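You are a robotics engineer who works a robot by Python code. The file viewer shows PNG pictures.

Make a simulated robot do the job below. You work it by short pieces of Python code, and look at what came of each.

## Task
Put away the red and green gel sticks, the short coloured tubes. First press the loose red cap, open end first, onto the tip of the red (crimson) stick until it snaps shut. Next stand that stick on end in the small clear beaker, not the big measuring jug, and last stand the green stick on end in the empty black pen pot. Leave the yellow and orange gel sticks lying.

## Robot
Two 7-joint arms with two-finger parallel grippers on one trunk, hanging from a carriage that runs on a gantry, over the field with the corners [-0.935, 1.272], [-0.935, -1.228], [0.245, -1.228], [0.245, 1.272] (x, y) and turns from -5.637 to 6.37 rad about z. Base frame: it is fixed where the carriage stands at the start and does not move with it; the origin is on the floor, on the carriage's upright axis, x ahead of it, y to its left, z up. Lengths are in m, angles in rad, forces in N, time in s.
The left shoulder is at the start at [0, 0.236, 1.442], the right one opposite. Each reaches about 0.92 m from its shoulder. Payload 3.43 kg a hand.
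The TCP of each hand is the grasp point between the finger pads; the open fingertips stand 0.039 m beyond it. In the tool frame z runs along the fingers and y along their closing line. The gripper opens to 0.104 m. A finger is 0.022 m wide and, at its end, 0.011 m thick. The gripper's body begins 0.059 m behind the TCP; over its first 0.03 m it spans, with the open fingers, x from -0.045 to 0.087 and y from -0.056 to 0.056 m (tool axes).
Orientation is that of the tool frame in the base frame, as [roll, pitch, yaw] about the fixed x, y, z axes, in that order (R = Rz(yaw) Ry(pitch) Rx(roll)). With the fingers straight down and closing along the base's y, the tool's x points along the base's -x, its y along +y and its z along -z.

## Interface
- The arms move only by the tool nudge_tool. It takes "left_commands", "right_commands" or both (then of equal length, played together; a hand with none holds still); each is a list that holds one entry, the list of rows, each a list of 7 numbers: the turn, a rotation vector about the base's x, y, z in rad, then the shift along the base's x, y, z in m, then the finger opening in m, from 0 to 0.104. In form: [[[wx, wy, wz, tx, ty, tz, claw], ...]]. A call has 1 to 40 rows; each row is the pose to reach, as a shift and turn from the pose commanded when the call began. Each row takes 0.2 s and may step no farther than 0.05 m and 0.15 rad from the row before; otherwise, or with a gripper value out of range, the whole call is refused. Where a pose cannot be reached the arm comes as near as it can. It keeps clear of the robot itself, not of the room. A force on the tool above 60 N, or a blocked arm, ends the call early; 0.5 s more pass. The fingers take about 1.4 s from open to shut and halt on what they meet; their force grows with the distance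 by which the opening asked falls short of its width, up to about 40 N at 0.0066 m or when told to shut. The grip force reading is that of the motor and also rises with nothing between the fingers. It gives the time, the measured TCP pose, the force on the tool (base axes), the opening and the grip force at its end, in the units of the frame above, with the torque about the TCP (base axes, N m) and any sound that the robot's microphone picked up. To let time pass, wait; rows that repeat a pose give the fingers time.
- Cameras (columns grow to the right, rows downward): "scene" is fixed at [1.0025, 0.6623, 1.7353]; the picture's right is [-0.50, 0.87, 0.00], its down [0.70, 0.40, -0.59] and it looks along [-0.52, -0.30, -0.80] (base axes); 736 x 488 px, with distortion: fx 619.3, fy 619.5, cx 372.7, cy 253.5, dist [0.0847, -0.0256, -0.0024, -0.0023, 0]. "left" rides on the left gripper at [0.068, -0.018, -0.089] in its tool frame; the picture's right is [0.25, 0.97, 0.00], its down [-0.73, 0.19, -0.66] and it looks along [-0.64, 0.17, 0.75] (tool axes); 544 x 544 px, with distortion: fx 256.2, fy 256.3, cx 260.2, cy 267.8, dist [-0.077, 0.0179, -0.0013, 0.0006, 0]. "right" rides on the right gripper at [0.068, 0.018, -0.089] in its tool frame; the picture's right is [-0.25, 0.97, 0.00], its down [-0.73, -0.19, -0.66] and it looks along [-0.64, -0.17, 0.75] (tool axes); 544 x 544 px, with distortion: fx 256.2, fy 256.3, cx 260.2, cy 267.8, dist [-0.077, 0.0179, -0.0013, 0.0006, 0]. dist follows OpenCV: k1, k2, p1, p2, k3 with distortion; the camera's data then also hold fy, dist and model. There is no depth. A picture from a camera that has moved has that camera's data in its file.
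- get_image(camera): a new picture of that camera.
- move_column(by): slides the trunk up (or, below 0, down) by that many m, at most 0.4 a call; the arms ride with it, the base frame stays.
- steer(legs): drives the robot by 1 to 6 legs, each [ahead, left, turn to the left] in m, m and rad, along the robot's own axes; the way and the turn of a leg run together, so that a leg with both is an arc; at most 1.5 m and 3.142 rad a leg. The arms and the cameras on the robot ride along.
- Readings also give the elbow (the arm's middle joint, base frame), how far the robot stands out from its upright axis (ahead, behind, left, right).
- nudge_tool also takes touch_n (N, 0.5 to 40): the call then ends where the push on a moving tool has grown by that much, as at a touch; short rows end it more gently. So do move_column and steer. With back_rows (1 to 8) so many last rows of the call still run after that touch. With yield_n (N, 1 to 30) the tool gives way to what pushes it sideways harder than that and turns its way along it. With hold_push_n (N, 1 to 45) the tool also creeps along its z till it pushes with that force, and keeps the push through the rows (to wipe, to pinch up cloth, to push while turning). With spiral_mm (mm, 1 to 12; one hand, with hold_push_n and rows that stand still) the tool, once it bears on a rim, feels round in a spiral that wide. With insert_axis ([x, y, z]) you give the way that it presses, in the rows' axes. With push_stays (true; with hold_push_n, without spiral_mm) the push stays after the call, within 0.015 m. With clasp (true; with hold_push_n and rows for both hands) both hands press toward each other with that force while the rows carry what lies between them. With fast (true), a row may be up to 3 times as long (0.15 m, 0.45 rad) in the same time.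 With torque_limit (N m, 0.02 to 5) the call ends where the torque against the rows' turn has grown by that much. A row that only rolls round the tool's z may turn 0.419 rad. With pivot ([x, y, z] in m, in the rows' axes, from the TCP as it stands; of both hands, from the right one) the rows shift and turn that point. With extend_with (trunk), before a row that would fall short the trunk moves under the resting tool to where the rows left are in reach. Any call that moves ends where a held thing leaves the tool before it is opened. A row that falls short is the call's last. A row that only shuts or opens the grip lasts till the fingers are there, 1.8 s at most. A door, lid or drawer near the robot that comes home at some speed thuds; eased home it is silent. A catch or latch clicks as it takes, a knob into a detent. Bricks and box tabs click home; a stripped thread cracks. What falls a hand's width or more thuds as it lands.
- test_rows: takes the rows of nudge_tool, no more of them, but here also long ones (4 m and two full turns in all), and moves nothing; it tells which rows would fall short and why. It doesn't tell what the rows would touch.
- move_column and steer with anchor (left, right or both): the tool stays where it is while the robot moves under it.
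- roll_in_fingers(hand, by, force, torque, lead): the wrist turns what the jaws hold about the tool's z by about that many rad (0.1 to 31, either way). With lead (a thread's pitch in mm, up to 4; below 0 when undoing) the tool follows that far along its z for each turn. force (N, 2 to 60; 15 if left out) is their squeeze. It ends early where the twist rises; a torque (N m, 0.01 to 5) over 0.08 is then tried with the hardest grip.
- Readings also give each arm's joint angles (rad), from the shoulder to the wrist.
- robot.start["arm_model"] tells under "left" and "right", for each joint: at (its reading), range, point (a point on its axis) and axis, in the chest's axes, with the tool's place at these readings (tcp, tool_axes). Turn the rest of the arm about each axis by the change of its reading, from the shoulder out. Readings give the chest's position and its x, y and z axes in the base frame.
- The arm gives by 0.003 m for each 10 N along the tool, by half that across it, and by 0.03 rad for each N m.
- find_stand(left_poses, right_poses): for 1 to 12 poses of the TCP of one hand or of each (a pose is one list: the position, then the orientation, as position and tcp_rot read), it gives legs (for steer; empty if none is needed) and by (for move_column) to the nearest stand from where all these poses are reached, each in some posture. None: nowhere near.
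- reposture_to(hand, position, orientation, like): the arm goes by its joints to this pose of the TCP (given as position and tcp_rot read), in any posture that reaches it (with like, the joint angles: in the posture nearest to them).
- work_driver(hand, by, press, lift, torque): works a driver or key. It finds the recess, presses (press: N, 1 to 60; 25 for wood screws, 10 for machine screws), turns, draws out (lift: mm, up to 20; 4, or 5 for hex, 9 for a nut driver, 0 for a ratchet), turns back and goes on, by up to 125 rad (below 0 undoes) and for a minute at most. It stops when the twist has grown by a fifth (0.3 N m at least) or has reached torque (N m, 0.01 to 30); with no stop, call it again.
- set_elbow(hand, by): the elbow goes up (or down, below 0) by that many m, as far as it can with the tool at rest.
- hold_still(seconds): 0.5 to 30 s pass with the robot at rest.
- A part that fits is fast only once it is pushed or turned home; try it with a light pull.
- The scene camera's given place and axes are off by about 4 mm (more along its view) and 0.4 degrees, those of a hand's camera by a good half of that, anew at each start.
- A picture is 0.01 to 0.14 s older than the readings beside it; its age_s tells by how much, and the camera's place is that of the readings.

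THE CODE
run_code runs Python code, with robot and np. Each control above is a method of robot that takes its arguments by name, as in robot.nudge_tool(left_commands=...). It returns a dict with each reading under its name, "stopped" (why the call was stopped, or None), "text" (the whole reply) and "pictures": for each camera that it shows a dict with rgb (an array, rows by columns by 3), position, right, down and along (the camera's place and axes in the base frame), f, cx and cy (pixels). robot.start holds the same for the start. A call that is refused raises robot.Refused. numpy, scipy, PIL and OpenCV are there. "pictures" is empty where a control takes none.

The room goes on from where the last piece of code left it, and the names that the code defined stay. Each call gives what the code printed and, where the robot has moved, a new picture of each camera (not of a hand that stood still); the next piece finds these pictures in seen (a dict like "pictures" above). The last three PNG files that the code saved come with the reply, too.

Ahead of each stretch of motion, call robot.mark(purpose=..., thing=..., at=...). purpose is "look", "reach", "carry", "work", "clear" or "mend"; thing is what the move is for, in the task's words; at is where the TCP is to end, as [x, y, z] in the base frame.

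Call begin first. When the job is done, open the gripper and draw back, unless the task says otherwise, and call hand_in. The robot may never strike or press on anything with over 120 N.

Request:
begin()

```text
The code runs in /workdir/runs/start0.
t: 0.0
left_position: [0.3471, 0.4171, 1.1457]
left_tcp_rot: [-3.141, -0.001, 3.141]
left_contact_force: [0.5, -0.6, -1.2]
left_wrist_torque: [-0.01, 0.02, 0.01]
left_opening: 0.104
left_finger_force: 0.0
left_joint angles: [0.48, -0.654, 1.407, 1.293, 1.904, 2.798, 1.426]
left_elbow: [0.0337, 0.2518, 1.2237]
right_position: [0.4673, 0.0933, 1.1355]
right_tcp_rot: [3.141, -0.001, -3.14]
right_contact_force: [0.1, 0.1, -0.7]
right_wrist_torque: [0.01, 0.01, -0.03]
right_opening: 0.1038
right_finger_force: 0.0
right_joint angles: [-0.614, 0.599, 0.075, 1.386, 1.847, 2.861, 2.461]
right_elbow: [0.1814, -0.1081, 1.2042]
trunk travel left (down, up): [-0.536, 0.104]
robot x, y, heading: [-0.0007, -0.0042, 0.002]
stands out: [0.53, 0.177, 0.483, 0.335]
chest position: [0.0002, 0.0002, 1.4423]
chest axes: [[1.0, 0.0, 0.0], [0.0, 1.0, 0.0], [0.0, 0.0, 1.0]]
at 0 s; pictures: scene, right, left
```

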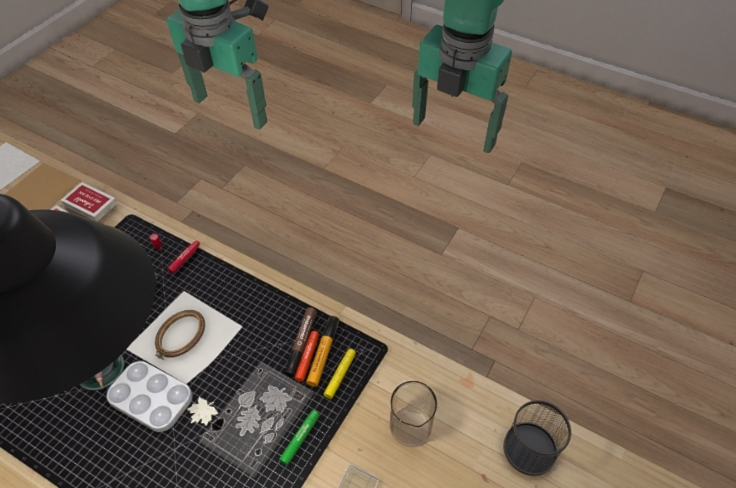

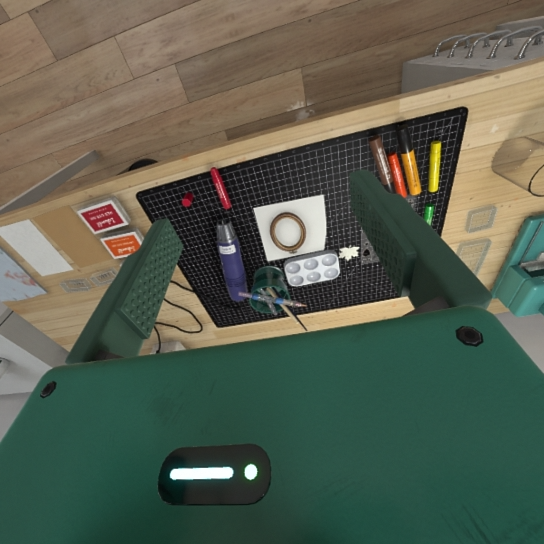

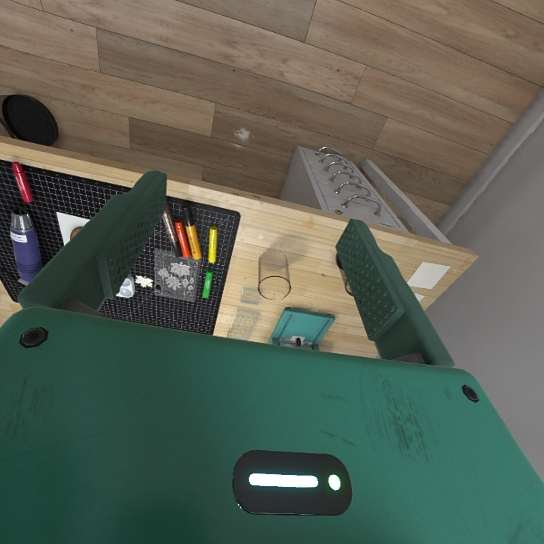

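```python
import numpy as np, cv2
from PIL import Image
S=robot.start
print(S.keys())
for k,p in S['pictures'].items():
    print(k,{a:(b if a!='rgb' else b.shape) for a,b in p.items()})
print(S['arm_model'])
def crop(p,box,sc,name):
    im=Image.fromarray(p['rgb']).crop(box)
    im=im.resize((im.width*sc,im.height*sc),Image.BICUBIC); im.save(name)
P=S['pictures']
crop(P['scene'],(120,210,230,300),9,'a.png')
crop(P['scene'],(260,290,600,488),3,'b.png')
crop(P['right'],(140,140,340,340),5,'c.png')
```

```text
dict_keys(['stopped', 'text', 't', 'left_position', 'left_tcp_rot', 'left_contact_force', 'left_wrist_torque', 'left_opening', 'left_finger_force', 'left_joint angles', 'left_elbow', 'right_position', 'right_tcp_rot', 'right_contact_force', 'right_wrist_torque', 'right_opening', 'right_finger_force', 'right_joint angles', 'right_elbow', 'trunk travel left (down, up)', 'robot x, y, heading', 'stands out', 'chest position', 'chest axes', 'pictures', 'arm_model'])
scene {'position': array([1.0025, 0.6623, 1.7353]), 'right': array([-0.5  ,  0.866,  0.   ]), 'down': array([ 0.6962,  0.402 , -0.5947]), 'along': array([-0.515 , -0.2973, -0.804 ]), 'f': 619.3, 'cx': 372.7, 'cy': 253.5, 'fy': 619.5, 'dist': array([ 0.0847, -0.0256, -0.0024, -0.0023,  0.    ]), 'model': 'radial', 'age_s': 0.089, 'rgb': (488, 736, 3)}
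right {'position': array([0.3989, 0.1101, 1.2247]), 'right': array([2.541e-01, 9.672e-01, 2.000e-04]), 'down': array([ 0.7292, -0.1918,  0.6568]), 'along': array([ 0.6353, -0.1668, -0.754 ]), 'f': 256.2, 'cx': 260.2, 'cy': 267.8, 'fy': 256.3, 'dist': array([-0.077 ,  0.0179, -0.0013,  0.0006,  0.    ]), 'model': 'radial', 'age_s': 0.021, 'rgb': (544, 544, 3)}
left {'position': array([0.2791, 0.3988, 1.2345]), 'right': array([-2.519e-01,  9.677e-01, -1.000e-04]), 'down': array([0.7299, 0.1901, 0.6567]), 'along': array([ 0.6356,  0.1654, -0.7542]), 'f': 256.2, 'cx': 260.2, 'cy': 267.8, 'fy': 256.3, 'dist': array([-0.077 ,  0.0179, -0.0013,  0.0006,  0.    ]), 'model': 'radial', 'age_s': 0.037, 'rgb': (544, 544, 3)}
{'left': {'at': [0.47944, -0.6552, 1.40639, 1.29311, 1.90468, 2.79811, 1.42524], 'range': [[-1.8675, 1.8675], [-1.15192, 2.16421], [-0.45379, 1.65806], [0.03491, 2.56563], [-2.86234, 2.86234], [-2.86234, 2.86234], [-3.00197, 3.00197]], 'point': [[0.0, 0.2359, 0.1028], [0.0, 0.2359, 0.0], [-0.0874, 0.1905, -0.1282], [0.0348, 0.254, -0.2208], [0.1452, 0.3114, -0.1992], [0.3474, 0.4165, -0.0824], [0.3474, 0.4165, -0.1524]], 'axis': [[0.0, 0.0, 1.0], [0.4613, -0.8872, 0.0], [0.4613, -0.8872, 0.0], [0.4613, -0.8872, 0.0], [-0.7896, -0.4106, -0.456], [-0.8568, -0.1257, 0.5001], [-0.0001, 0.0, 1.0]], 'slides': [False, False, False, False, False, False, False], 'tcp': [0.3474, 0.4166, -0.2969], 'tool_axes': [[-1.0, 0.0, -0.0001], [0.0, 1.0, 0.0], [0.0001, 0.0, -1.0]]}, 'right': {'at': [-0.61383, 0.5983, 0.07575, 1.38614, 1.84691, 2.86007, 2.46074], 'range': [[-1.8675, 1.8675], [-1.15192, 2.16421], [-0.45379, 1.65806], [0.03491, 2.56563], [-2.86234, 2.86234], [-2.86234, 2.86234], [-3.00197, 3.00197]], 'point': [[0.0, -0.2359, 0.1028], [0.0, -0.2359, 0.0], [0.0745, -0.1834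, -0.1336], [0.1809, -0.1084, -0.2365], [0.2823, -0.037, -0.213], [0.4671, 0.0932, -0.0926], [0.4671, 0.0932, -0.1626]], 'axis': [[0.0, 0.0, -1.0], [0.576, -0.8175, 0.0], [0.576, -0.8175, 0.0], [0.576, -0.8175, 0.0], [0.7215, 0.5084, 0.4702], [0.5451, 0.6729, -0.5001], [0.0, 0.0, -1.0]], 'slides': [False, False, False, False, False, False, False], 'tcp': [0.4671, 0.0932, -0.307], 'tool_axes': [[-1.0, 0.0, 0.0], [0.0, 1.0, 0.0], [0.0, 0.0, -1.0]]}}
at 0 s; pictures: a.png, b.png, c.png
```

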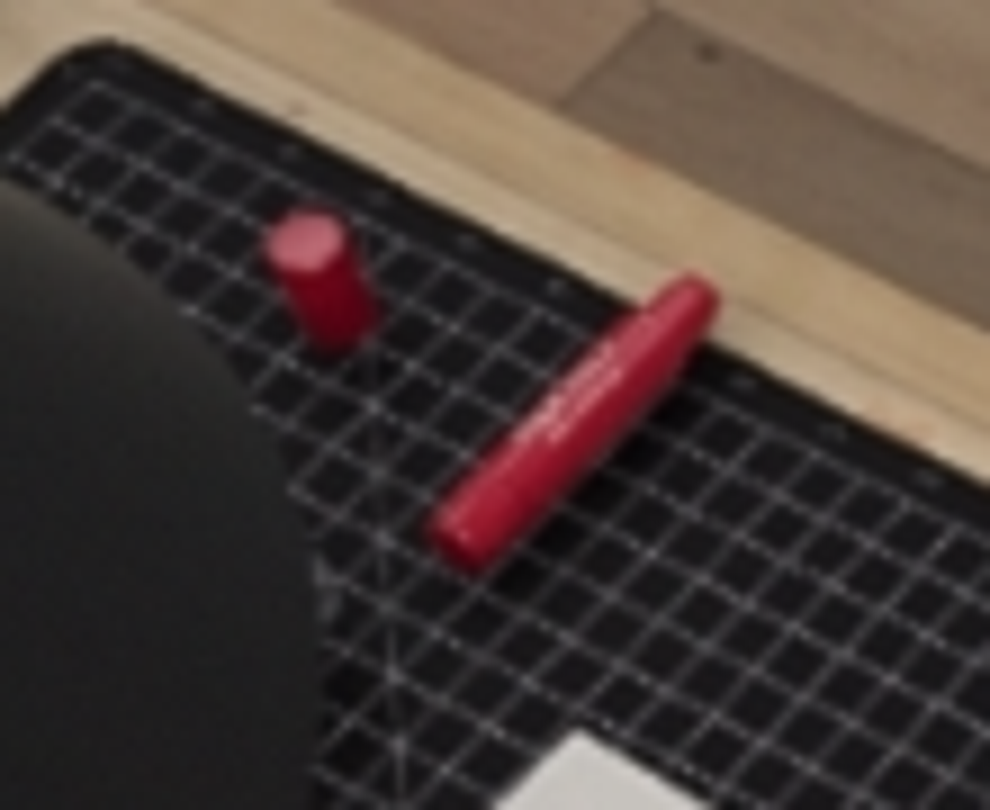

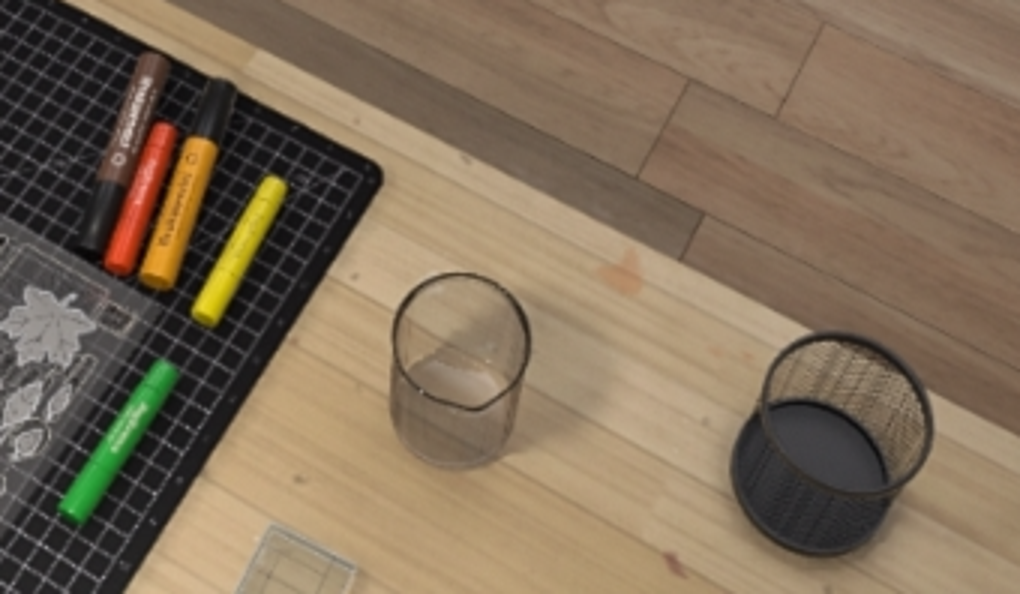

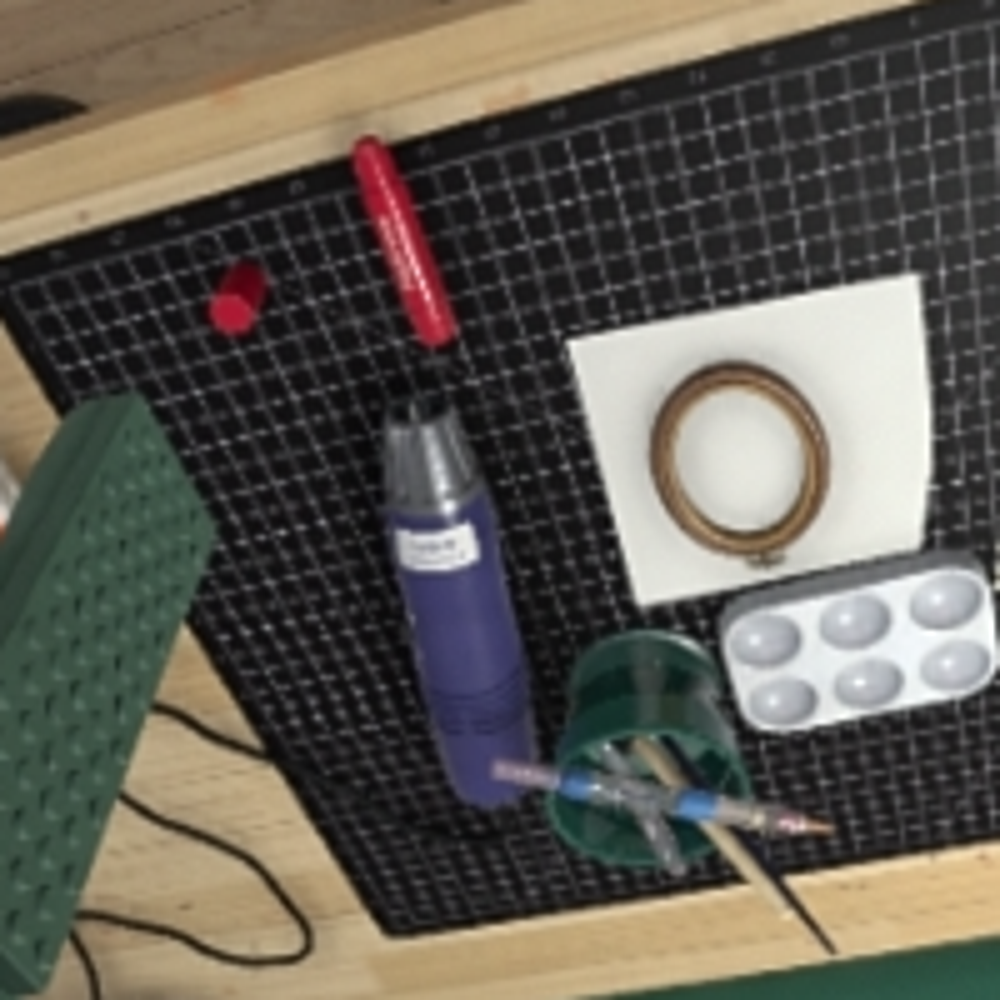

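```python
def K(p): return np.array([[p['f'],0,p['cx']],[0,p['fy'],p['cy']],[0,0,1.]])
def Rc(p):
    R=np.stack([p['right'],p['down'],p['along']],1); u,s,v=np.linalg.svd(R); return u@v
def ray(p,uv):
    x=cv2.undistortPointsIter(np.array([[uv]],float),K(p),np.array(p['dist']),None,None,(3,100,1e-10))[0,0]
    d=Rc(p)@np.array([x[0],x[1],1]); return np.array(p['position']),d/np.linalg.norm(d)
def proj(p,X):
    X=np.atleast_2d(np.array(X,float)); Y=(X-p['position'])@Rc(p)
    return cv2.projectPoints(Y,np.zeros(3),np.zeros(3),K(p),np.array(p['dist']))[0][:,0]
def onz(p,uv,z):
    o,d=ray(p,uv); return o+d*(z-o[2])/d[2]
def tri(*obs):
    A=np.zeros((3,3));b=np.zeros(3);rs=[]
    for p,uv in obs:
        o,d=ray(p,uv);M=np.eye(3)-np.outer(d,d);A+=M;b+=M@o;rs.append((o,M))
    X=np.linalg.solve(A,b); return X.round(4),[round(float(np.linalg.norm(M@(X-o))),4) for o,M in rs]
def un(box,sc,u,v): return (box[0]+(u+.5)/sc-.5,box[1]+(v+.5)/sc-.5)
sa=lambda u,v:(P['scene'],un((120,210),9,u,v))
sb=lambda u,v:(P['scene'],un((260,290),3,u,v))
rc=lambda u,v:(P['right'],un((140,140),5,u,v))
print('cap top',tri(sa(306,241),rc(231,314)))
print('red tip',tri(sa(700,290),rc(368,145)))
print('red butt',tri(sa(455,548),rc(438,337)))
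crop(P['left'],(150,190,370,360),5,'a.png')
crop(P['right'],(350,100,544,280),5,'b.png')
crop(P['left'],(0,130,150,330),5,'c.png')
```

```text
cap top (array([ 0.5722, -0.0748,  0.7905]), [0.0038, 0.0038])
red tip (array([ 0.5323, -0.0081,  0.7712]), [0.0039, 0.0039])
red butt (array([ 0.6103, -0.0089,  0.7703]), [0.0042, 0.0042])
at 0 s; pictures: a.png, b.png, c.png
```

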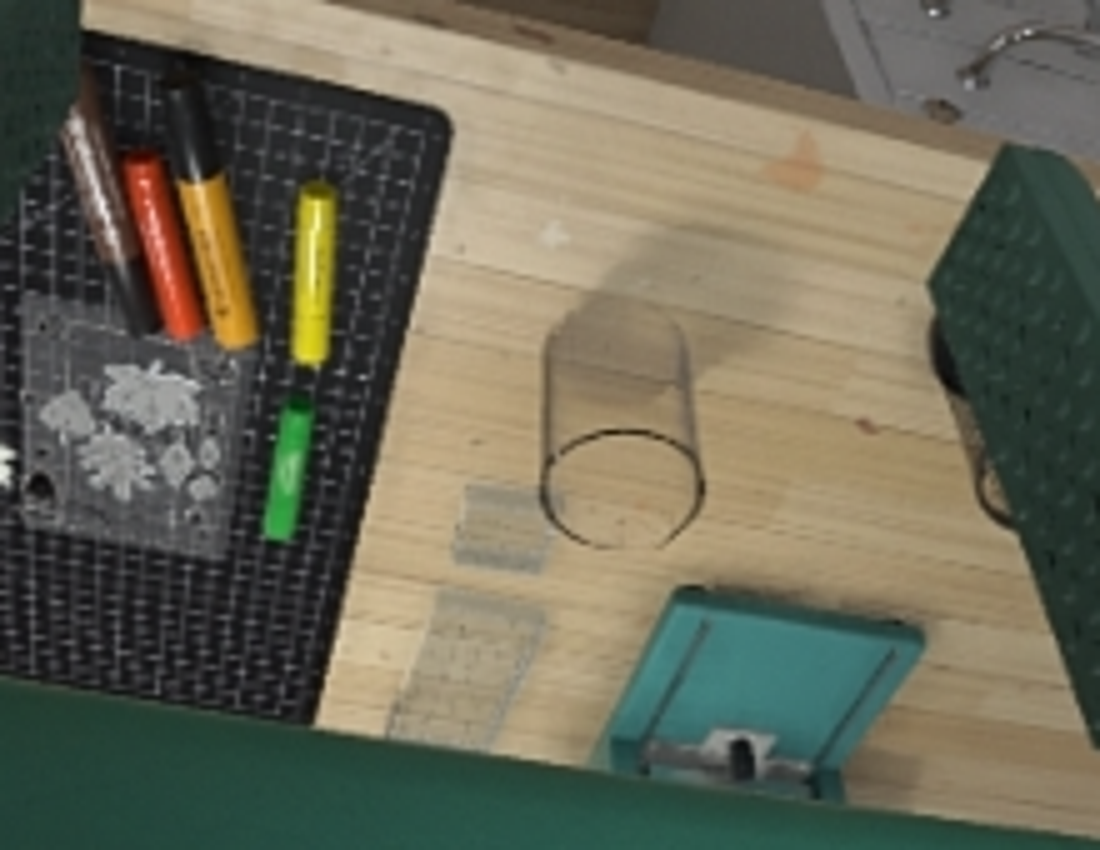

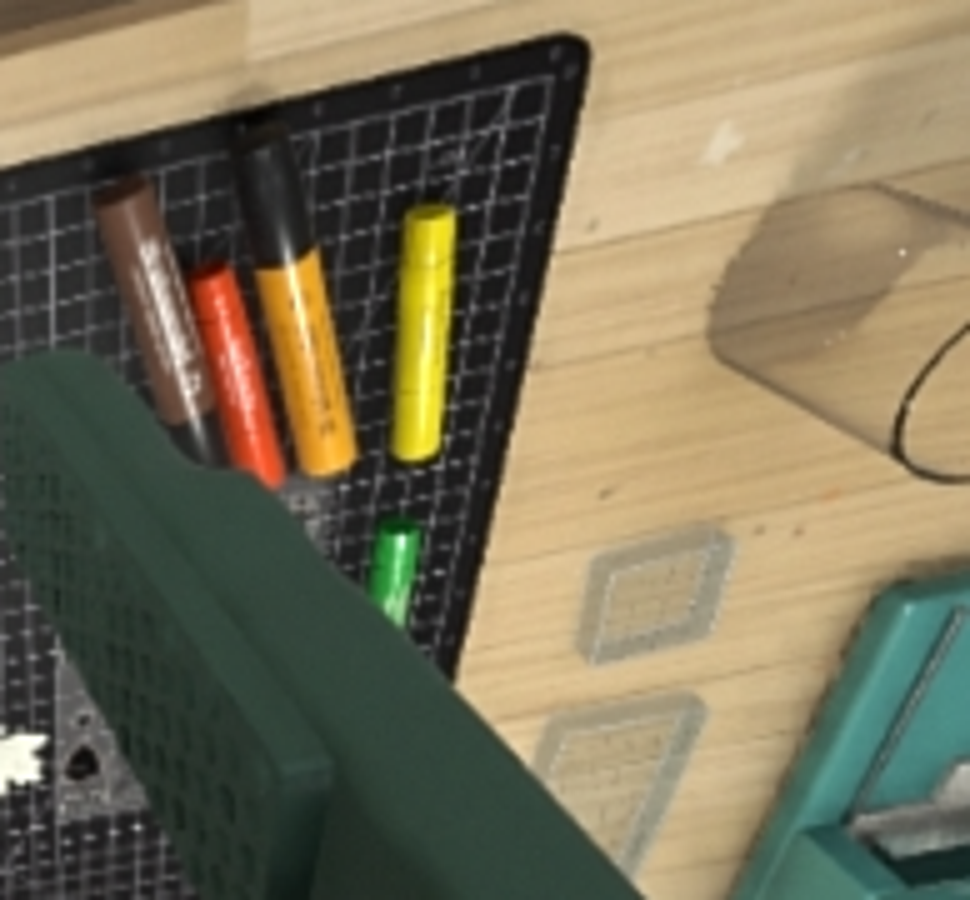

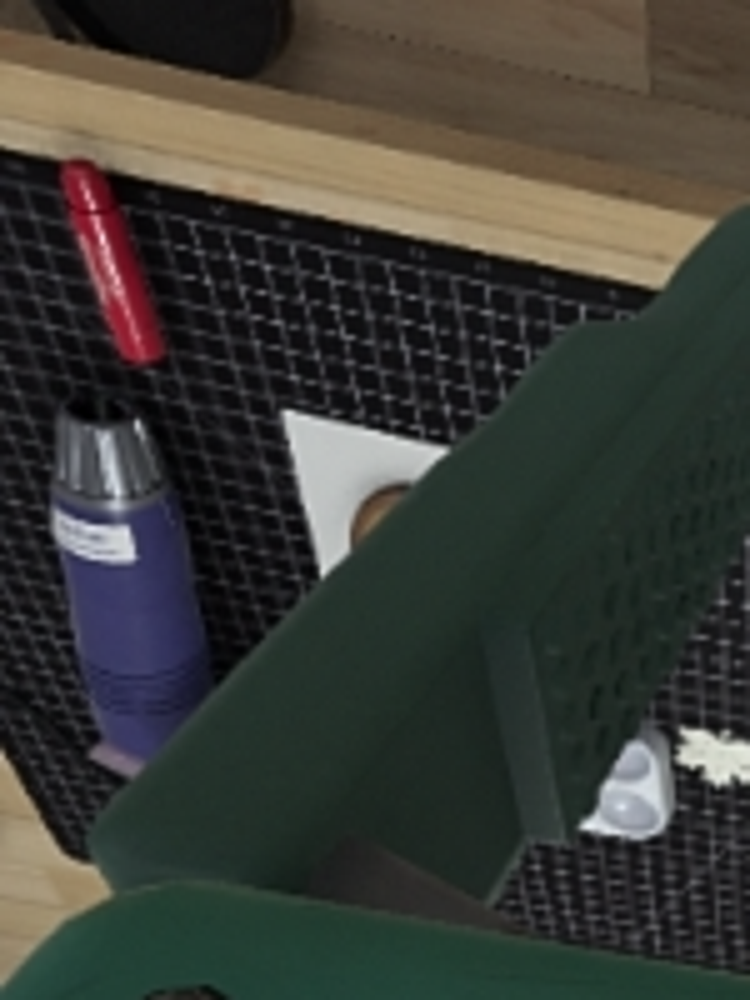

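```python
la=lambda u,v:(P['left'],un((150,190),5,u,v))
rb=lambda u,v:(P['right'],un((350,100),5,u,v))
lc=lambda u,v:(P['left'],un((0,130),5,u,v))
print('red tip',tri(sa(700,290),rc(368,145),lc(78,168)), tri(rc(368,145),lc(78,168)))
print('red butt',tri(sa(455,548),rc(438,337),lc(145,355)),tri(rc(438,337),lc(145,355)))
print('green near',tri(sb(168,370),la(297,405),rb(399,526)))
print('green far',tri(sb(72,515),la(278,533)))
print('yellow near',tri(sb(276,186),la(317,190),rb(430,212)),tri(la(317,190),rb(430,212)))
print('yellow far',tri(sb(205,318),la(311,358),rb(415,455)))
print('mat corner',tri(sb(382,173),la(449,115),rb(584,40)),tri(la(449,115),rb(584,40)))
print('stain',tri(sb(675,565),la(867,426)))
print('orange',tri(sb(624,277),la(797,168)))
print('beaker rim',tri(sb(461,340),la(622,490)))
for z in (0.755,0.76,0.765):
    print(z,'beaker base',onz(*sb(452,405),z),'pot base',onz(*sb(815,477),z), np.linalg.norm(onz(*sb(731,470),z)-onz(*sb(898,485),z)))
crop(P['scene'],(375,365,455,460),10,'a.png')
crop(P['scene'],(490,390,585,485),10,'b.png')
crop(P['scene'],(265,395,345,475),10,'c.png')
```

```text
red tip (array([ 0.5333, -0.0069,  0.7725]), [0.0038, 0.0042, 0.0018]) (array([ 0.5376, -0.0128,  0.765 ]), [0.0014, 0.0014])
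red butt (array([ 0.6113, -0.0075,  0.7715]), [0.0039, 0.0048, 0.0024]) (array([ 0.6186, -0.0148,  0.7615]), [0.0016, 0.0016])
green near (array([0.7097, 0.3828, 0.7676]), [0.0032, 0.0025, 0.0026])
green far (array([0.799 , 0.3855, 0.7747]), [0.0018, 0.0018])
yellow near (array([0.5857, 0.3758, 0.7665]), [0.0033, 0.0026, 0.0025]) (array([0.5869, 0.3744, 0.7659]), [0.0019, 0.0019])
yellow far (array([0.6766, 0.3845, 0.7697]), [0.0041, 0.0024, 0.004])
mat corner (array([0.5433, 0.4233, 0.7566]), [0.0027, 0.0014, 0.0021]) (array([0.545 , 0.4228, 0.7547]), [0.0009, 0.0009])
stain (array([0.6625, 0.6638, 0.7588]), [0.0008, 0.0008])
orange (array([0.5311, 0.5746, 0.7573]), [0.0016, 0.0016])
beaker rim (array([0.6481, 0.5266, 0.8514]), [0.0015, 0.0015])
0.755 beaker base [0.6440617 0.5263303 0.755    ] pot base [0.58189403 0.70989151 0.755     ] 0.08661392803686783
0.76 beaker base [0.64588991 0.52702381 0.76      ] pot base [0.58403932 0.70964877 0.76      ] 0.08617215547725916
0.765 beaker base [0.64771812 0.52771732 0.765     ] pot base [0.58618461 0.70940603 0.765     ] 0.08573038291765046
at 0 s; pictures: a.png, b.png, c.png
```

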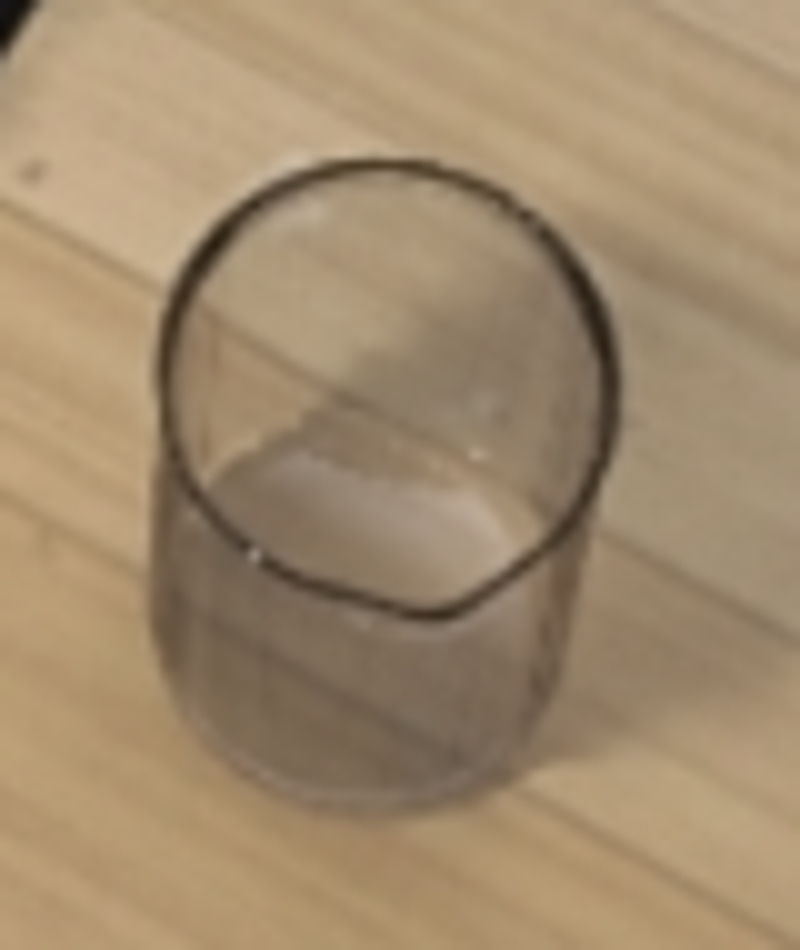

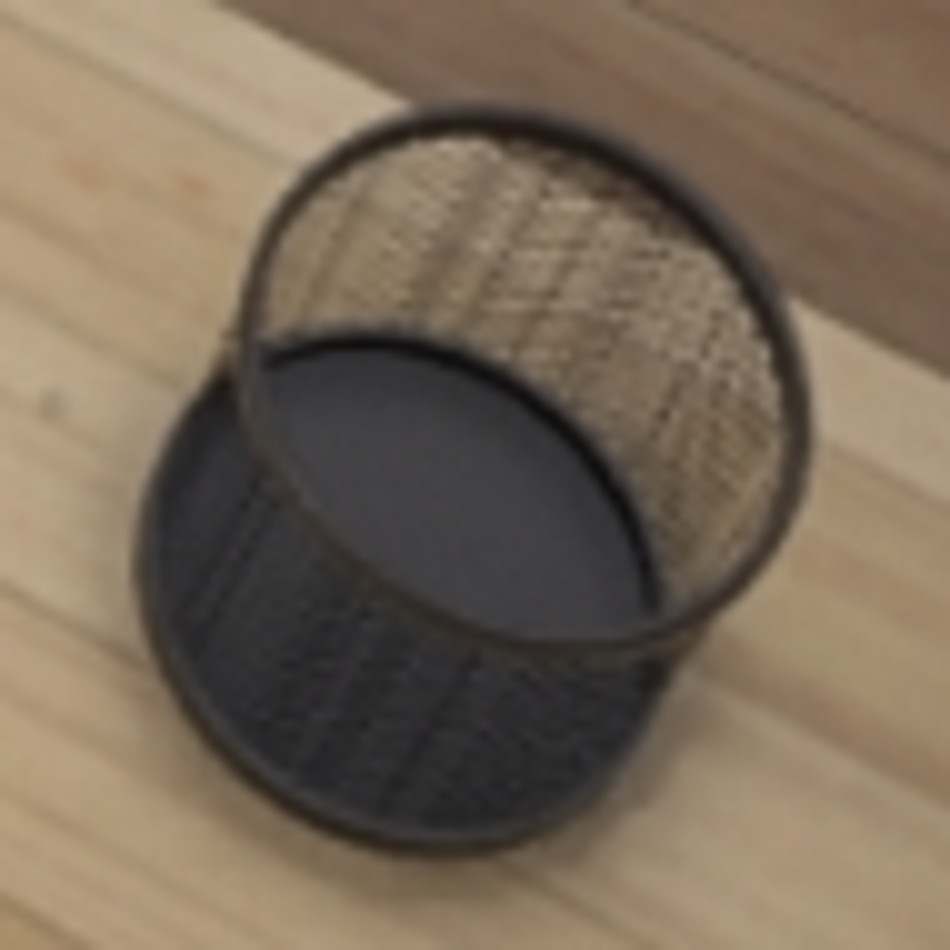

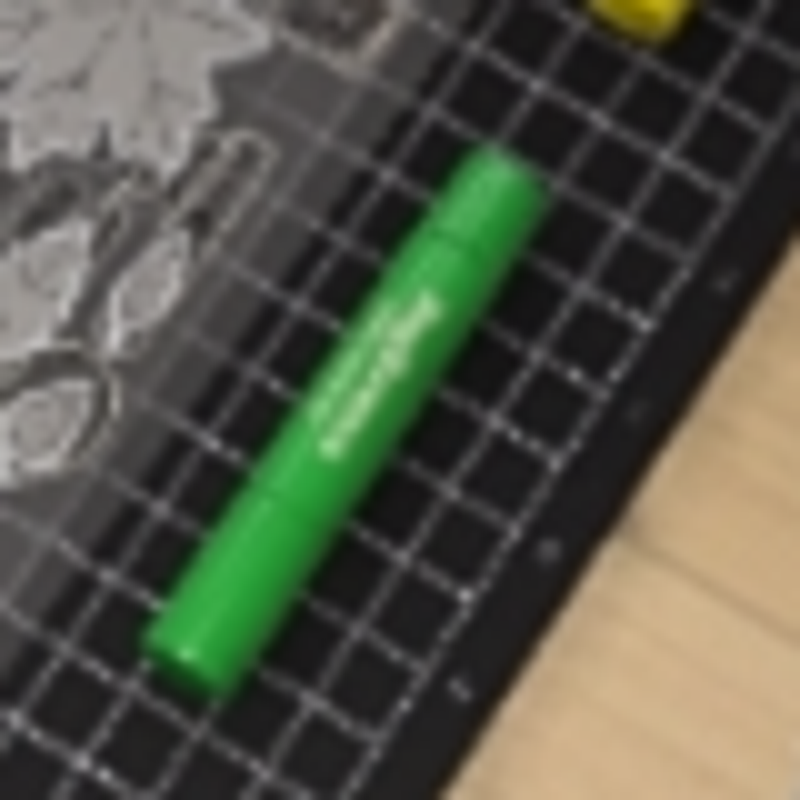

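```python
from scipy.spatial.transform import Rotation as Rot, Slerp
from scipy.optimize import least_squares
sc=P['scene']
def circ_fit(p,pts,z):
    X=np.array([onz(p,uv,z)[:2] for uv in pts])
    r=least_squares(lambda c:np.linalg.norm(X-c[:2],axis=1)-c[2],[*X.mean(0),.03]); return r.x.round(4),np.abs(r.fun).max().round(4)
potrim=[un((490,390),10,*q) for q in [(470,115),(600,145),(720,235),(795,390),(775,540),(640,650),(500,640),(350,570),(255,430),(248,320),(320,185)]]
potbase=[un((490,390),10,*q) for q in [(143,560),(190,720),(300,815),(440,845),(560,805),(180,440),(370,340),(520,390),(640,540)]]
print('pot base',circ_fit(sc,potbase,0.759))
for z in (0.84,0.85,0.86): print('pot rim',z,circ_fit(sc,potrim,z))
bkrim=[un((375,365),10,*q) for q in [(380,165),(500,198),(590,300),(612,400),(575,520),(260,555),(185,475),(163,370),(200,255),(280,188)]]
for z in (0.84,0.85,0.86): print('bk rim',z,circ_fit(sc,bkrim,z))
print('bk base',circ_fit(sc,[un((375,365),10,*q) for q in [(155,620),(200,735),(280,790),(370,805),(470,778),(545,695)]],0.757))
shade=[(60,210),(100,220),(135,243),(153,275),(155,305),(142,335),(110,368),(60,392),(5,402)]
for z in (1.1,1.2,1.3): print('shade',z,circ_fit(sc,shade,z))
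AM=S['arm_model']
def fk(h,q,full=False):
    m=AM[h];R=np.eye(3);t=np.zeros(3);pts=[]
    for i in range(7):
        a=np.array(m['axis'][i]);a/=np.linalg.norm(a);p=np.array(m['point'][i]);pts.append(R@p+t)
        Ri=Rot.from_rotvec(a*(q[i]-m['at'][i])).as_matrix();t=R@(p-Ri@p)+t;R=R@Ri
    out=(R@np.array(m['tcp'])+t,R@np.array(m['tool_axes']).T)
    return out+(np.array(pts),) if full else out
def ik(h,pos,R,q0,chest):
    rg=np.array(AM[h]['range']);q0=np.clip(q0,rg[:,0]+1e-4,rg[:,1]-1e-4)
    def f(q):
        p,Q=fk(h,q);return np.r_[p+chest-pos,0.2*Rot.from_matrix(Q@R.T).as_rotvec(),0.001*(q-q0)]
    r=least_squares(f,q0,bounds=(rg[:,0],rg[:,1]));return r.x,np.linalg.norm(r.fun[:6])
pts=fk('left',AM['left']['at'],True)[2];print([np.linalg.norm(pts[j]-pts[i]).round(3) for i,j in((1,2),(2,3),(3,5))])
Image.fromarray(P['right']['rgb'][60:400]).resize((1632,1020),Image.BICUBIC).save('a.png')
Image.fromarray(P['left']['rgb'][100:400]).resize((1632,900),Image.BICUBIC).save('b.png')
```

```text
pot base (array([0.5847, 0.7066, 0.0398]), np.float64(0.0012))
pot rim 0.84 (array([0.5812, 0.7075, 0.0402]), np.float64(0.0013))
pot rim 0.85 (array([0.5859, 0.707 , 0.0398]), np.float64(0.0013))
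pot rim 0.86 (array([0.5906, 0.7065, 0.0393]), np.float64(0.0013))
bk rim 0.84 (array([0.6421, 0.5258, 0.0345]), np.float64(0.0007))
bk rim 0.85 (array([0.6461, 0.5273, 0.0341]), np.float64(0.0007))
bk rim 0.86 (array([0.6501, 0.5288, 0.0337]), np.float64(0.0007))
bk base (array([0.6452, 0.5266, 0.0332]), np.float64(0.0005))
shade 1.1 (array([0.852 , 0.1207, 0.1322]), np.float64(0.0081))
shade 1.2 (array([0.8757, 0.206 , 0.1114]), np.float64(0.0068))
shade 1.3 (array([0.8994, 0.2912, 0.0906]), np.float64(0.0056))
[np.float64(0.162), np.float64(0.166), np.float64(0.379)]
at 0 s; pictures: a.png, b.png
```

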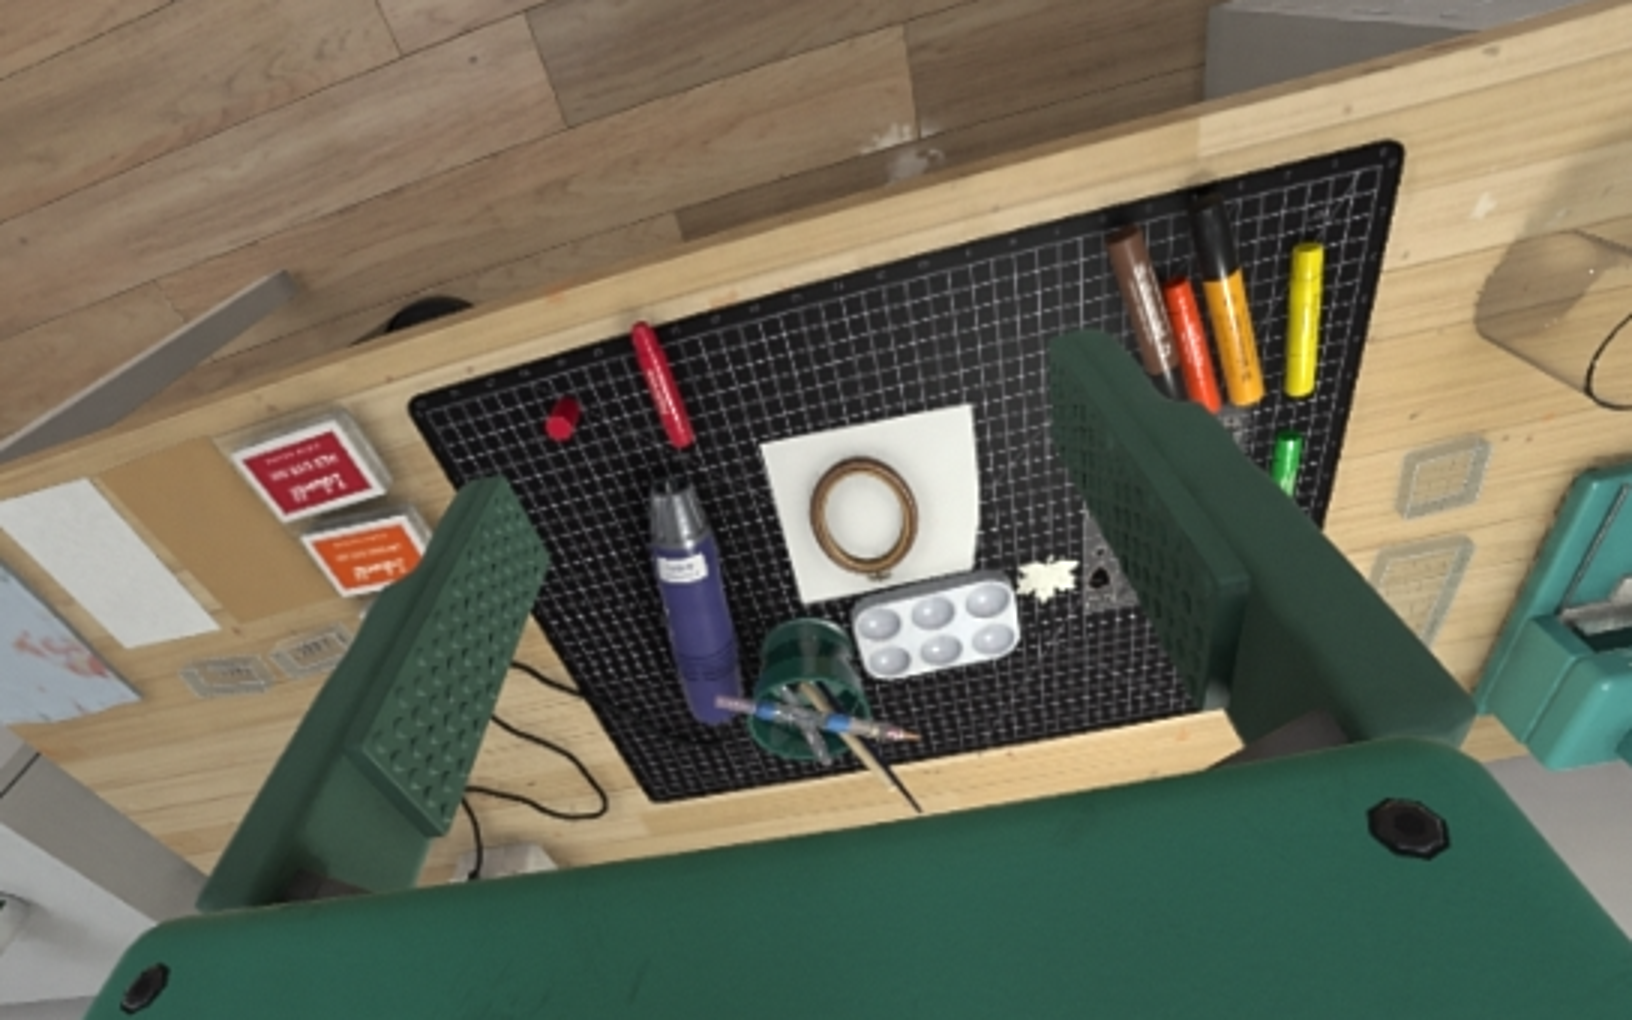

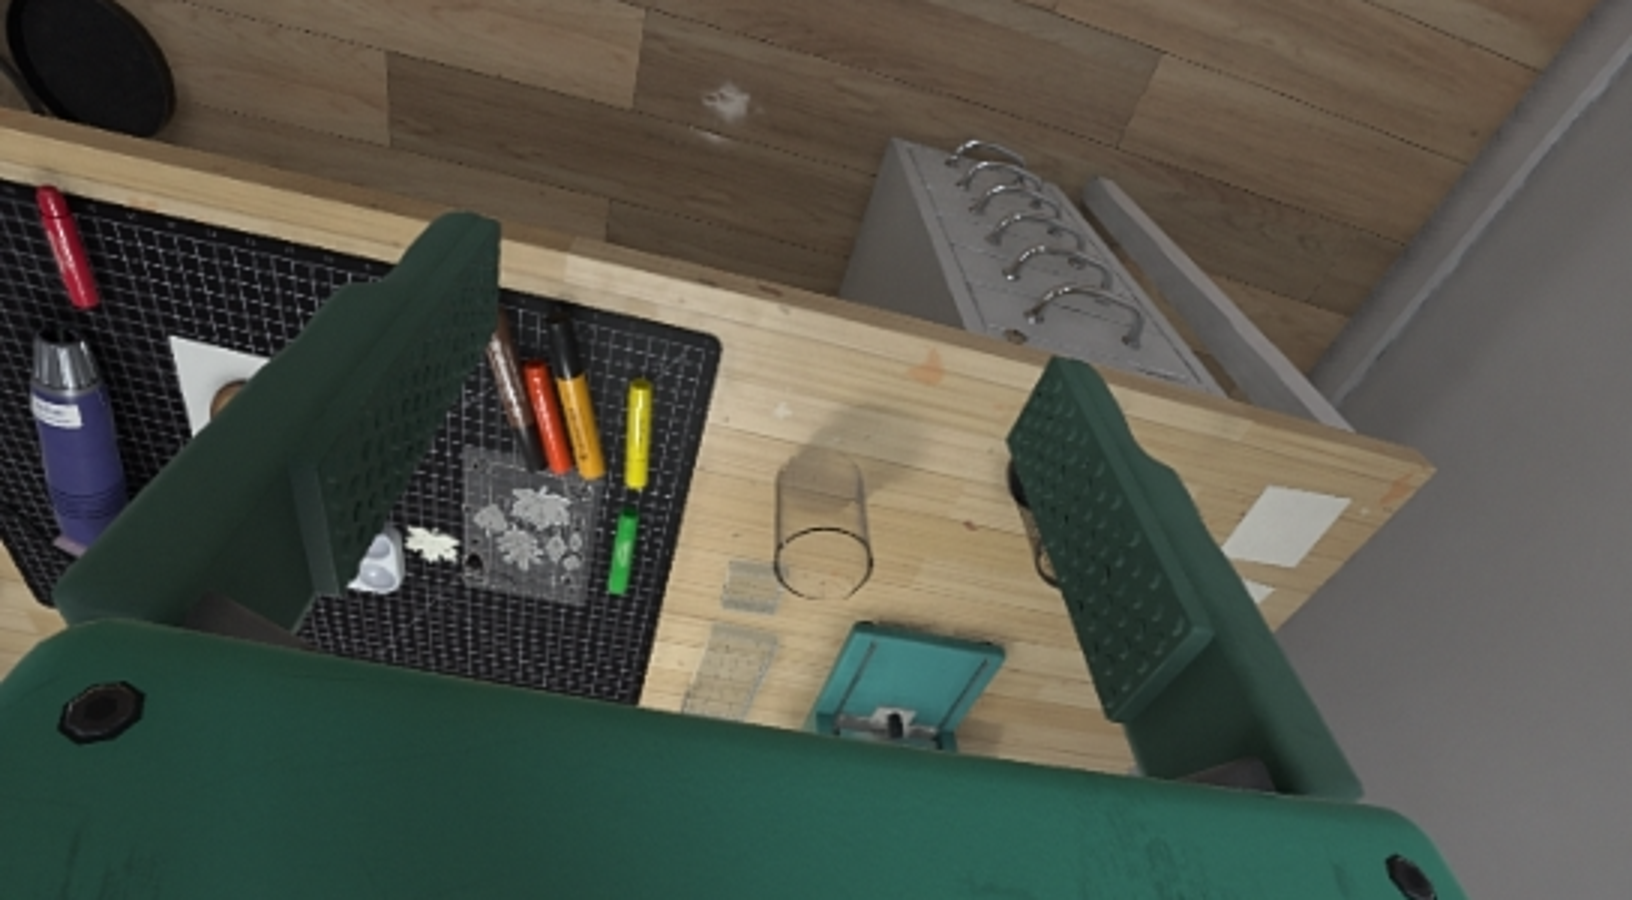

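```python
R0=np.diag([-1.,1,-1])
Rz=lambda d:Rot.from_euler('z',d,degrees=True).as_matrix()
Ry=lambda d:Rot.from_euler('y',d,degrees=True).as_matrix()
Rx=lambda d:Rot.from_euler('x',d,degrees=True).as_matrix()
def tcp(pt,R,d=0.033): return np.array(pt)-d*R[:,2]
def chain(h,poses,chest,verbose=True):
    q=np.array(AM[h]['at']);p,R=fk(h,q);p=p+chest;out=[]
    for name,p1,R1 in poses:
        sl=Slerp([0,1],Rot.from_matrix([R,R1]));w=0
        for s in np.linspace(0,1,9)[1:]:
            q,e=ik(h,p+(np.array(p1)-p)*s,sl(s).as_matrix(),q,chest);w=max(w,e)
        p,R=np.array(p1),R1
        pts=fk(h,q,True)[2]
        print('  ',h,name,q.round(2),'err %.4f'%w,'ext %.3f'%np.linalg.norm(pts[5]-pts[1]))
Rm=Rz(-90)@Ry(90)@R0
Rg=Ry(-40)@R0
Rp=Rz(-90)@Ry(90)@Rg
print(Rm.round(2),Rp.round(2))
for chest in ([0.15,0.0,1.29],[0.18,0.0,1.442]):
    chest=np.array(chest);print(chest)
    chain('right',[('stick',[0.59,-0.012,0.8],R0),('mate',tcp([0.55,0.0,0.9],Rm),Rm)],chest)
    chain('left',[('cap',[0.573,-0.077,0.807],R0),('mate',[0.55,0.0,1.0],R0),('overbk',[0.646,0.527,0.98],R0),('bk',[0.646,0.527,0.87],R0),('green',tcp([0.72,0.384,0.768],Rg),Rg),('overpot',tcp([0.585,0.715,0.96],Rp),Rp),('pot',tcp([0.585,0.715,0.84],Rp),Rp)],chest)
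```

```text
[[-0.  1. -0.]
 [ 0.  0.  1.]
 [ 1.  0. -0.]] [[-0.    1.   -0.  ]
 [ 0.64  0.    0.77]
 [ 0.77  0.   -0.64]]
[0.15 0.   1.29]
   right stick [-0.47  0.31 -0.12  1.56  2.38  2.18  2.85] err 0.0000 ext 0.565
   right mate [ 0.01  0.61 -0.45  1.37  2.86  2.86  3.  ] err 0.1649 ext 0.629
   left cap [-0.63  0.47 -0.22  1.48  2.39  2.17  3.  ] err 0.0043 ext 0.591
   left mate [-0.53 -0.24  1.2   1.11  1.84  2.86  2.38] err 0.0000 ext 0.471
   left overbk [0.53 0.26 0.95 0.68 2.21 2.43 1.68] err 0.0000 ext 0.583
   left bk [0.53 0.26 0.71 0.72 2.43 2.1  1.9 ] err 0.0000 ext 0.611
   left green [ 0.27  0.19 -0.23  1.71  2.86  1.22  2.56] err 0.0272 ext 0.545
   left overpot [ 0.59  0.46 -0.13  1.64  1.92  1.72  0.36] err 0.0065 ext 0.550
   left pot [ 0.59  0.45 -0.23  1.45  1.98  1.43  0.67] err 0.0000 ext 0.598
[0.18  0.    1.442]
   right stick [-0.46  0.35 -0.23  1.24  2.69  1.67  3.  ] err 0.0228 ext 0.634
   right mate [ 0.09  0.64 -0.23  0.56  2.86  2.86  2.66] err 0.1473 ext 0.702
   left cap [-0.59  0.47 -0.23  1.11  2.74  1.7   3.  ] err 0.0510 ext 0.653
   left mate [-0.57  0.17 -0.13  1.88  2.18  2.47  2.75] err 0.0423 ext 0.494
   left overbk [ 0.56  0.53 -0.17  1.4   2.38  2.18  1.82] err 0.0000 ext 0.603
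   left bk [ 0.56  0.6  -0.27  1.11  2.61  1.74  2.05] err 0.0000 ext 0.655
   left green [ 0.24  0.19 -0.23  1.28  2.86  0.67  2.88] err 0.0432 ext 0.628
   left overpot [ 0.62  0.34 -0.16  1.44  2.01  1.35  0.72] err 0.0314 ext 0.593
   left pot [ 0.62  0.49 -0.25  1.02  1.94  1.05  1.14] err 0.0000 ext 0.666
at 0 s; pictures: none, as the robot has not moved
```

```python
def chain2(h,poses,chest):
    q=np.array(AM[h]['at']);p,R=fk(h,q);p=p+chest
    for it in poses:
        if it[0]=='steer': chest=chest+it[1];p=p+it[1];continue
        name,p1,R1=it
        sl=Slerp([0,1],Rot.from_matrix([R,R1]));w=0
        for s in np.linspace(0,1,11)[1:]:
            q,e=ik(h,p+(np.array(p1)-p)*s,sl(s).as_matrix(),q,chest);w=max(w,e)
        p,R=np.array(p1),R1
        pts=fk(h,q,True)[2]
        print('  ',h,name,q.round(2),'err %.4f'%w,'ext %.3f'%np.linalg.norm(pts[5]-pts[1]),'elb',(pts[3]+chest).round(2))
Rm=Rz(-175)@Ry(90)@R0
print(Rm.round(2))
for dz in (0.18,0.23):
    chest=np.array([0,0,1.442-dz]);print(chest)
    st=np.array([0.12,0.5,0])
    Rp=Rz(165)@Ry(90)@Rg
    chain2('right',[('cap',[0.573,-0.077,0.807],R0),('wait',[0.53,-0.16,0.95],R0),('mate',[0.53,0.03,0.93],R0),('up',[0.53,0.03,0.98],R0),('steer',st),('bk',[0.646,0.527,0.87],R0),('green',tcp([0.72,0.384,0.768],Rg),Rg),('overpot',tcp([0.585,0.715,0.96],Rp),Rp),('pot',tcp([0.585,0.715,0.84],Rp),Rp)],chest)
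    Rg2=Ry(-50)@Rz(180)@R0; Rp2=Rz(-90)@Ry(90)@Rg2
    chain2('left',[('pre',[0.58,0.0,0.9],R0),('stick',[0.585,-0.012,0.8],R0),('lift',[0.58,-0.0,0.85],R0),('mate',tcp([0.53,0.03,0.85],Rm),Rm),('back',tcp([0.42,0.25,0.93],Rz(40)@Rm),Rz(40)@Rm),('steer',st),('green',tcp([0.72,0.384,0.768],Rg2),Rg2),('overpot',tcp([0.585,0.715,0.96],Rp2),Rp2),('pot',tcp([0.585,0.715,0.84],Rp2),Rp2)],chest)
```

```text
[[ 0.    0.09  1.  ]
 [ 0.   -1.    0.09]
 [ 1.    0.   -0.  ]]
[0.    0.    1.262]
   right cap [-0.27  0.68 -0.15  1.15  2.44  2.08  2.71] err 0.0000 ext 0.641 elb [ 0.21 -0.18  1.02]
   right wait [-0.14  0.27  0.53  1.26  1.84  2.86  1.99] err 0.0000 ext 0.544 elb [ 0.18 -0.21  1.02]
   right mate [-0.47  0.58  0.19  1.17  2.12  2.55  2.58] err 0.0000 ext 0.605 elb [ 0.21 -0.13  1.04]
   right up [-0.47  0.58  0.34  1.12  1.92  2.78  2.39] err 0.0000 ext 0.597 elb [ 0.21 -0.13  1.06]
   right bk [-0.46  0.55  0.12  1.17  2.28  2.33  2.75] err 0.0000 ext 0.614 elb [0.31 0.36 1.02]
   right green [-0.24  0.25 -0.23  1.7   2.67  1.25  3.  ] err 0.0133 ext 0.548 elb [0.2  0.28 0.94]
   right overpot [-1.06  0.63 -0.09  1.42  1.64  2.    0.45] err 0.0000 ext 0.592 elb [0.22 0.45 1.01]
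   right pot [-1.06  0.62 -0.2   1.24  1.76  1.74  0.8 ] err 0.0000 ext 0.631 elb [0.22 0.43 1.  ]
   left pre [-0.39  0.62  0.38  0.78  2.35  2.22  2.74] err 0.0000 ext 0.643 elb [0.23 0.14 1.07]
   left stick [-0.4   0.77  0.13  0.62  2.56  1.83  2.97] err 0.0000 ext 0.682 elb [0.24 0.13 1.07]
   left lift [-0.39  0.64  0.28  0.75  2.45  2.06  2.84] err 0.0000 ext 0.657 elb [0.23 0.14 1.06]
   left mate [-0.68 -0.47  0.73  1.08  1.1   0.92  1.65] err 0.0000 ext 0.549 elb [0.   0.23 0.97]
   left back [-0.58 -0.87  0.91  1.45  1.06  1.63  1.16] err 0.0000 ext 0.443 elb [-0.07  0.28  1.  ]
   left green [-0.71  0.18  0.64  0.59  2.14  0.97  0.8 ] err 0.0000 ext 0.636 elb [0.25 0.62 1.02]
   left overpot [-0.37 -0.27  1.66  0.38  1.41  2.56 -2.44] err 0.0000 ext 0.511 elb [0.23 0.69 1.11]
   left pot [-0.37 -0.24  1.32  0.51  1.64  2.29 -2.12] err 0.0000 ext 0.550 elb [0.23 0.69 1.06]
[0.    0.    1.212]
   right cap [-0.27  0.67 -0.1   1.24  2.32  2.27  2.59] err 0.0000 ext 0.624 elb [ 0.21 -0.18  0.97]
   right wait [-0.14  0.14  1.01  0.91  1.84  2.86  1.99] err 0.0000 ext 0.538 elb [ 0.18 -0.21  1.02]
   right mate [-0.47  0.49  0.56  0.95  2.02  2.67  2.49] err 0.0000 ext 0.597 elb [ 0.21 -0.13  1.02]
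   right up [-0.47  0.49  0.75  0.81  1.87  2.83  2.34] err 0.0000 ext 0.593 elb [ 0.22 -0.13  1.05]
   right bk [-0.46  0.45  0.44  1.01  2.19  2.46  2.65] err 0.0000 ext 0.602 elb [0.32 0.36 0.99]
   right green [-0.26  0.26 -0.22  1.8   2.58  1.39  3.  ] err 0.0039 ext 0.523 elb [0.2  0.29 0.9 ]
   right overpot [-1.06  0.68 -0.07  1.46  1.57  2.11  0.32] err 0.0000 ext 0.581 elb [0.23 0.46 0.97]
   right pot [-1.06  0.62 -0.17  1.35  1.72  1.85  0.65] err 0.0000 ext 0.612 elb [0.22 0.44 0.95]
   left pre [-0.39  0.64  0.42  0.82  2.23  2.4   2.62] err 0.0000 ext 0.634 elb [0.24 0.14 1.04]
   left stick [-0.4   0.71  0.2   0.74  2.46  2.03  2.87] err 0.0000 ext 0.665 elb [0.24 0.14 1.02]
   left lift [-0.39  0.64  0.33  0.82  2.34  2.24  2.73] err 0.0000 ext 0.643 elb [0.23 0.14 1.02]
   left mate [-0.68 -0.55  0.82  1.2   1.22  0.9   1.49] err 0.0000 ext 0.513 elb [-0.01  0.24  0.93]
   left back [-0.58 -0.93  0.97  1.56  1.09  1.63  1.05] err 0.0000 ext 0.407 elb [-0.07  0.28  0.95]
   left green [-0.71  0.11  0.75  0.69  2.18  1.09  0.65] err 0.0000 ext 0.611 elb [0.25 0.63 0.97]
   left overpot [-0.37 -0.23  1.66  0.45  1.16  2.8  -2.74] err 0.0000 ext 0.503 elb [0.24 0.69 1.07]
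   left pot [-0.37 -0.23  1.25  0.71  1.45  2.52 -2.39] err 0.0000 ext 0.531 elb [0.23 0.69 1.  ]
at 0 s; pictures: none, as the robot has not moved
```

```python
robot.mark(purpose='reach',thing='loose red cap',at=[0.467,0.093,0.906])
r=robot.move_column(by=-0.23);print(r['text'])
ST=r
def pic(c): return robot.get_image(camera=c)['pictures'][c]
P1={c:pic(c) for c in('scene','left','right')}
```

```text
t: 3.4
left_position: [0.3478, 0.4174, 0.915]
left_tcp_rot: [-3.141, -0.001, 3.141]
left_contact_force: [-0.2, -0.4, 0.1]
left_wrist_torque: [0.01, -0.02, 0.0]
left_opening: 0.104
left_finger_force: 0.0
left_joint angles: [0.48, -0.651, 1.396, 1.299, 1.902, 2.801, 1.422]
left_elbow: [0.0359, 0.2523, 0.9936]
right_position: [0.4681, 0.0941, 0.9049]
right_tcp_rot: [3.141, -0.001, -3.14]
right_contact_force: [0.1, -0.1, 0.1]
right_wrist_torque: [0.01, 0.01, -0.02]
right_opening: 0.1038
right_finger_force: 0.0
right_joint angles: [-0.614, 0.607, 0.052, 1.4, 1.845, 2.861, 2.459]
right_elbow: [0.1828, -0.1073, 0.9761]
trunk travel left (down, up): [-0.306, 0.334]
robot x, y, heading: [-0.0007, -0.0042, 0.002]
stands out: [0.529, 0.176, 0.483, 0.335]
chest position: [0.0007, -0.0001, 1.2135]
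chest axes: [[1.0, 0.0, 0.0], [0.0, 1.0, 0.0], [0.0, 0.0, 1.0]]
at 3 s; pictures: scene, right, left
```

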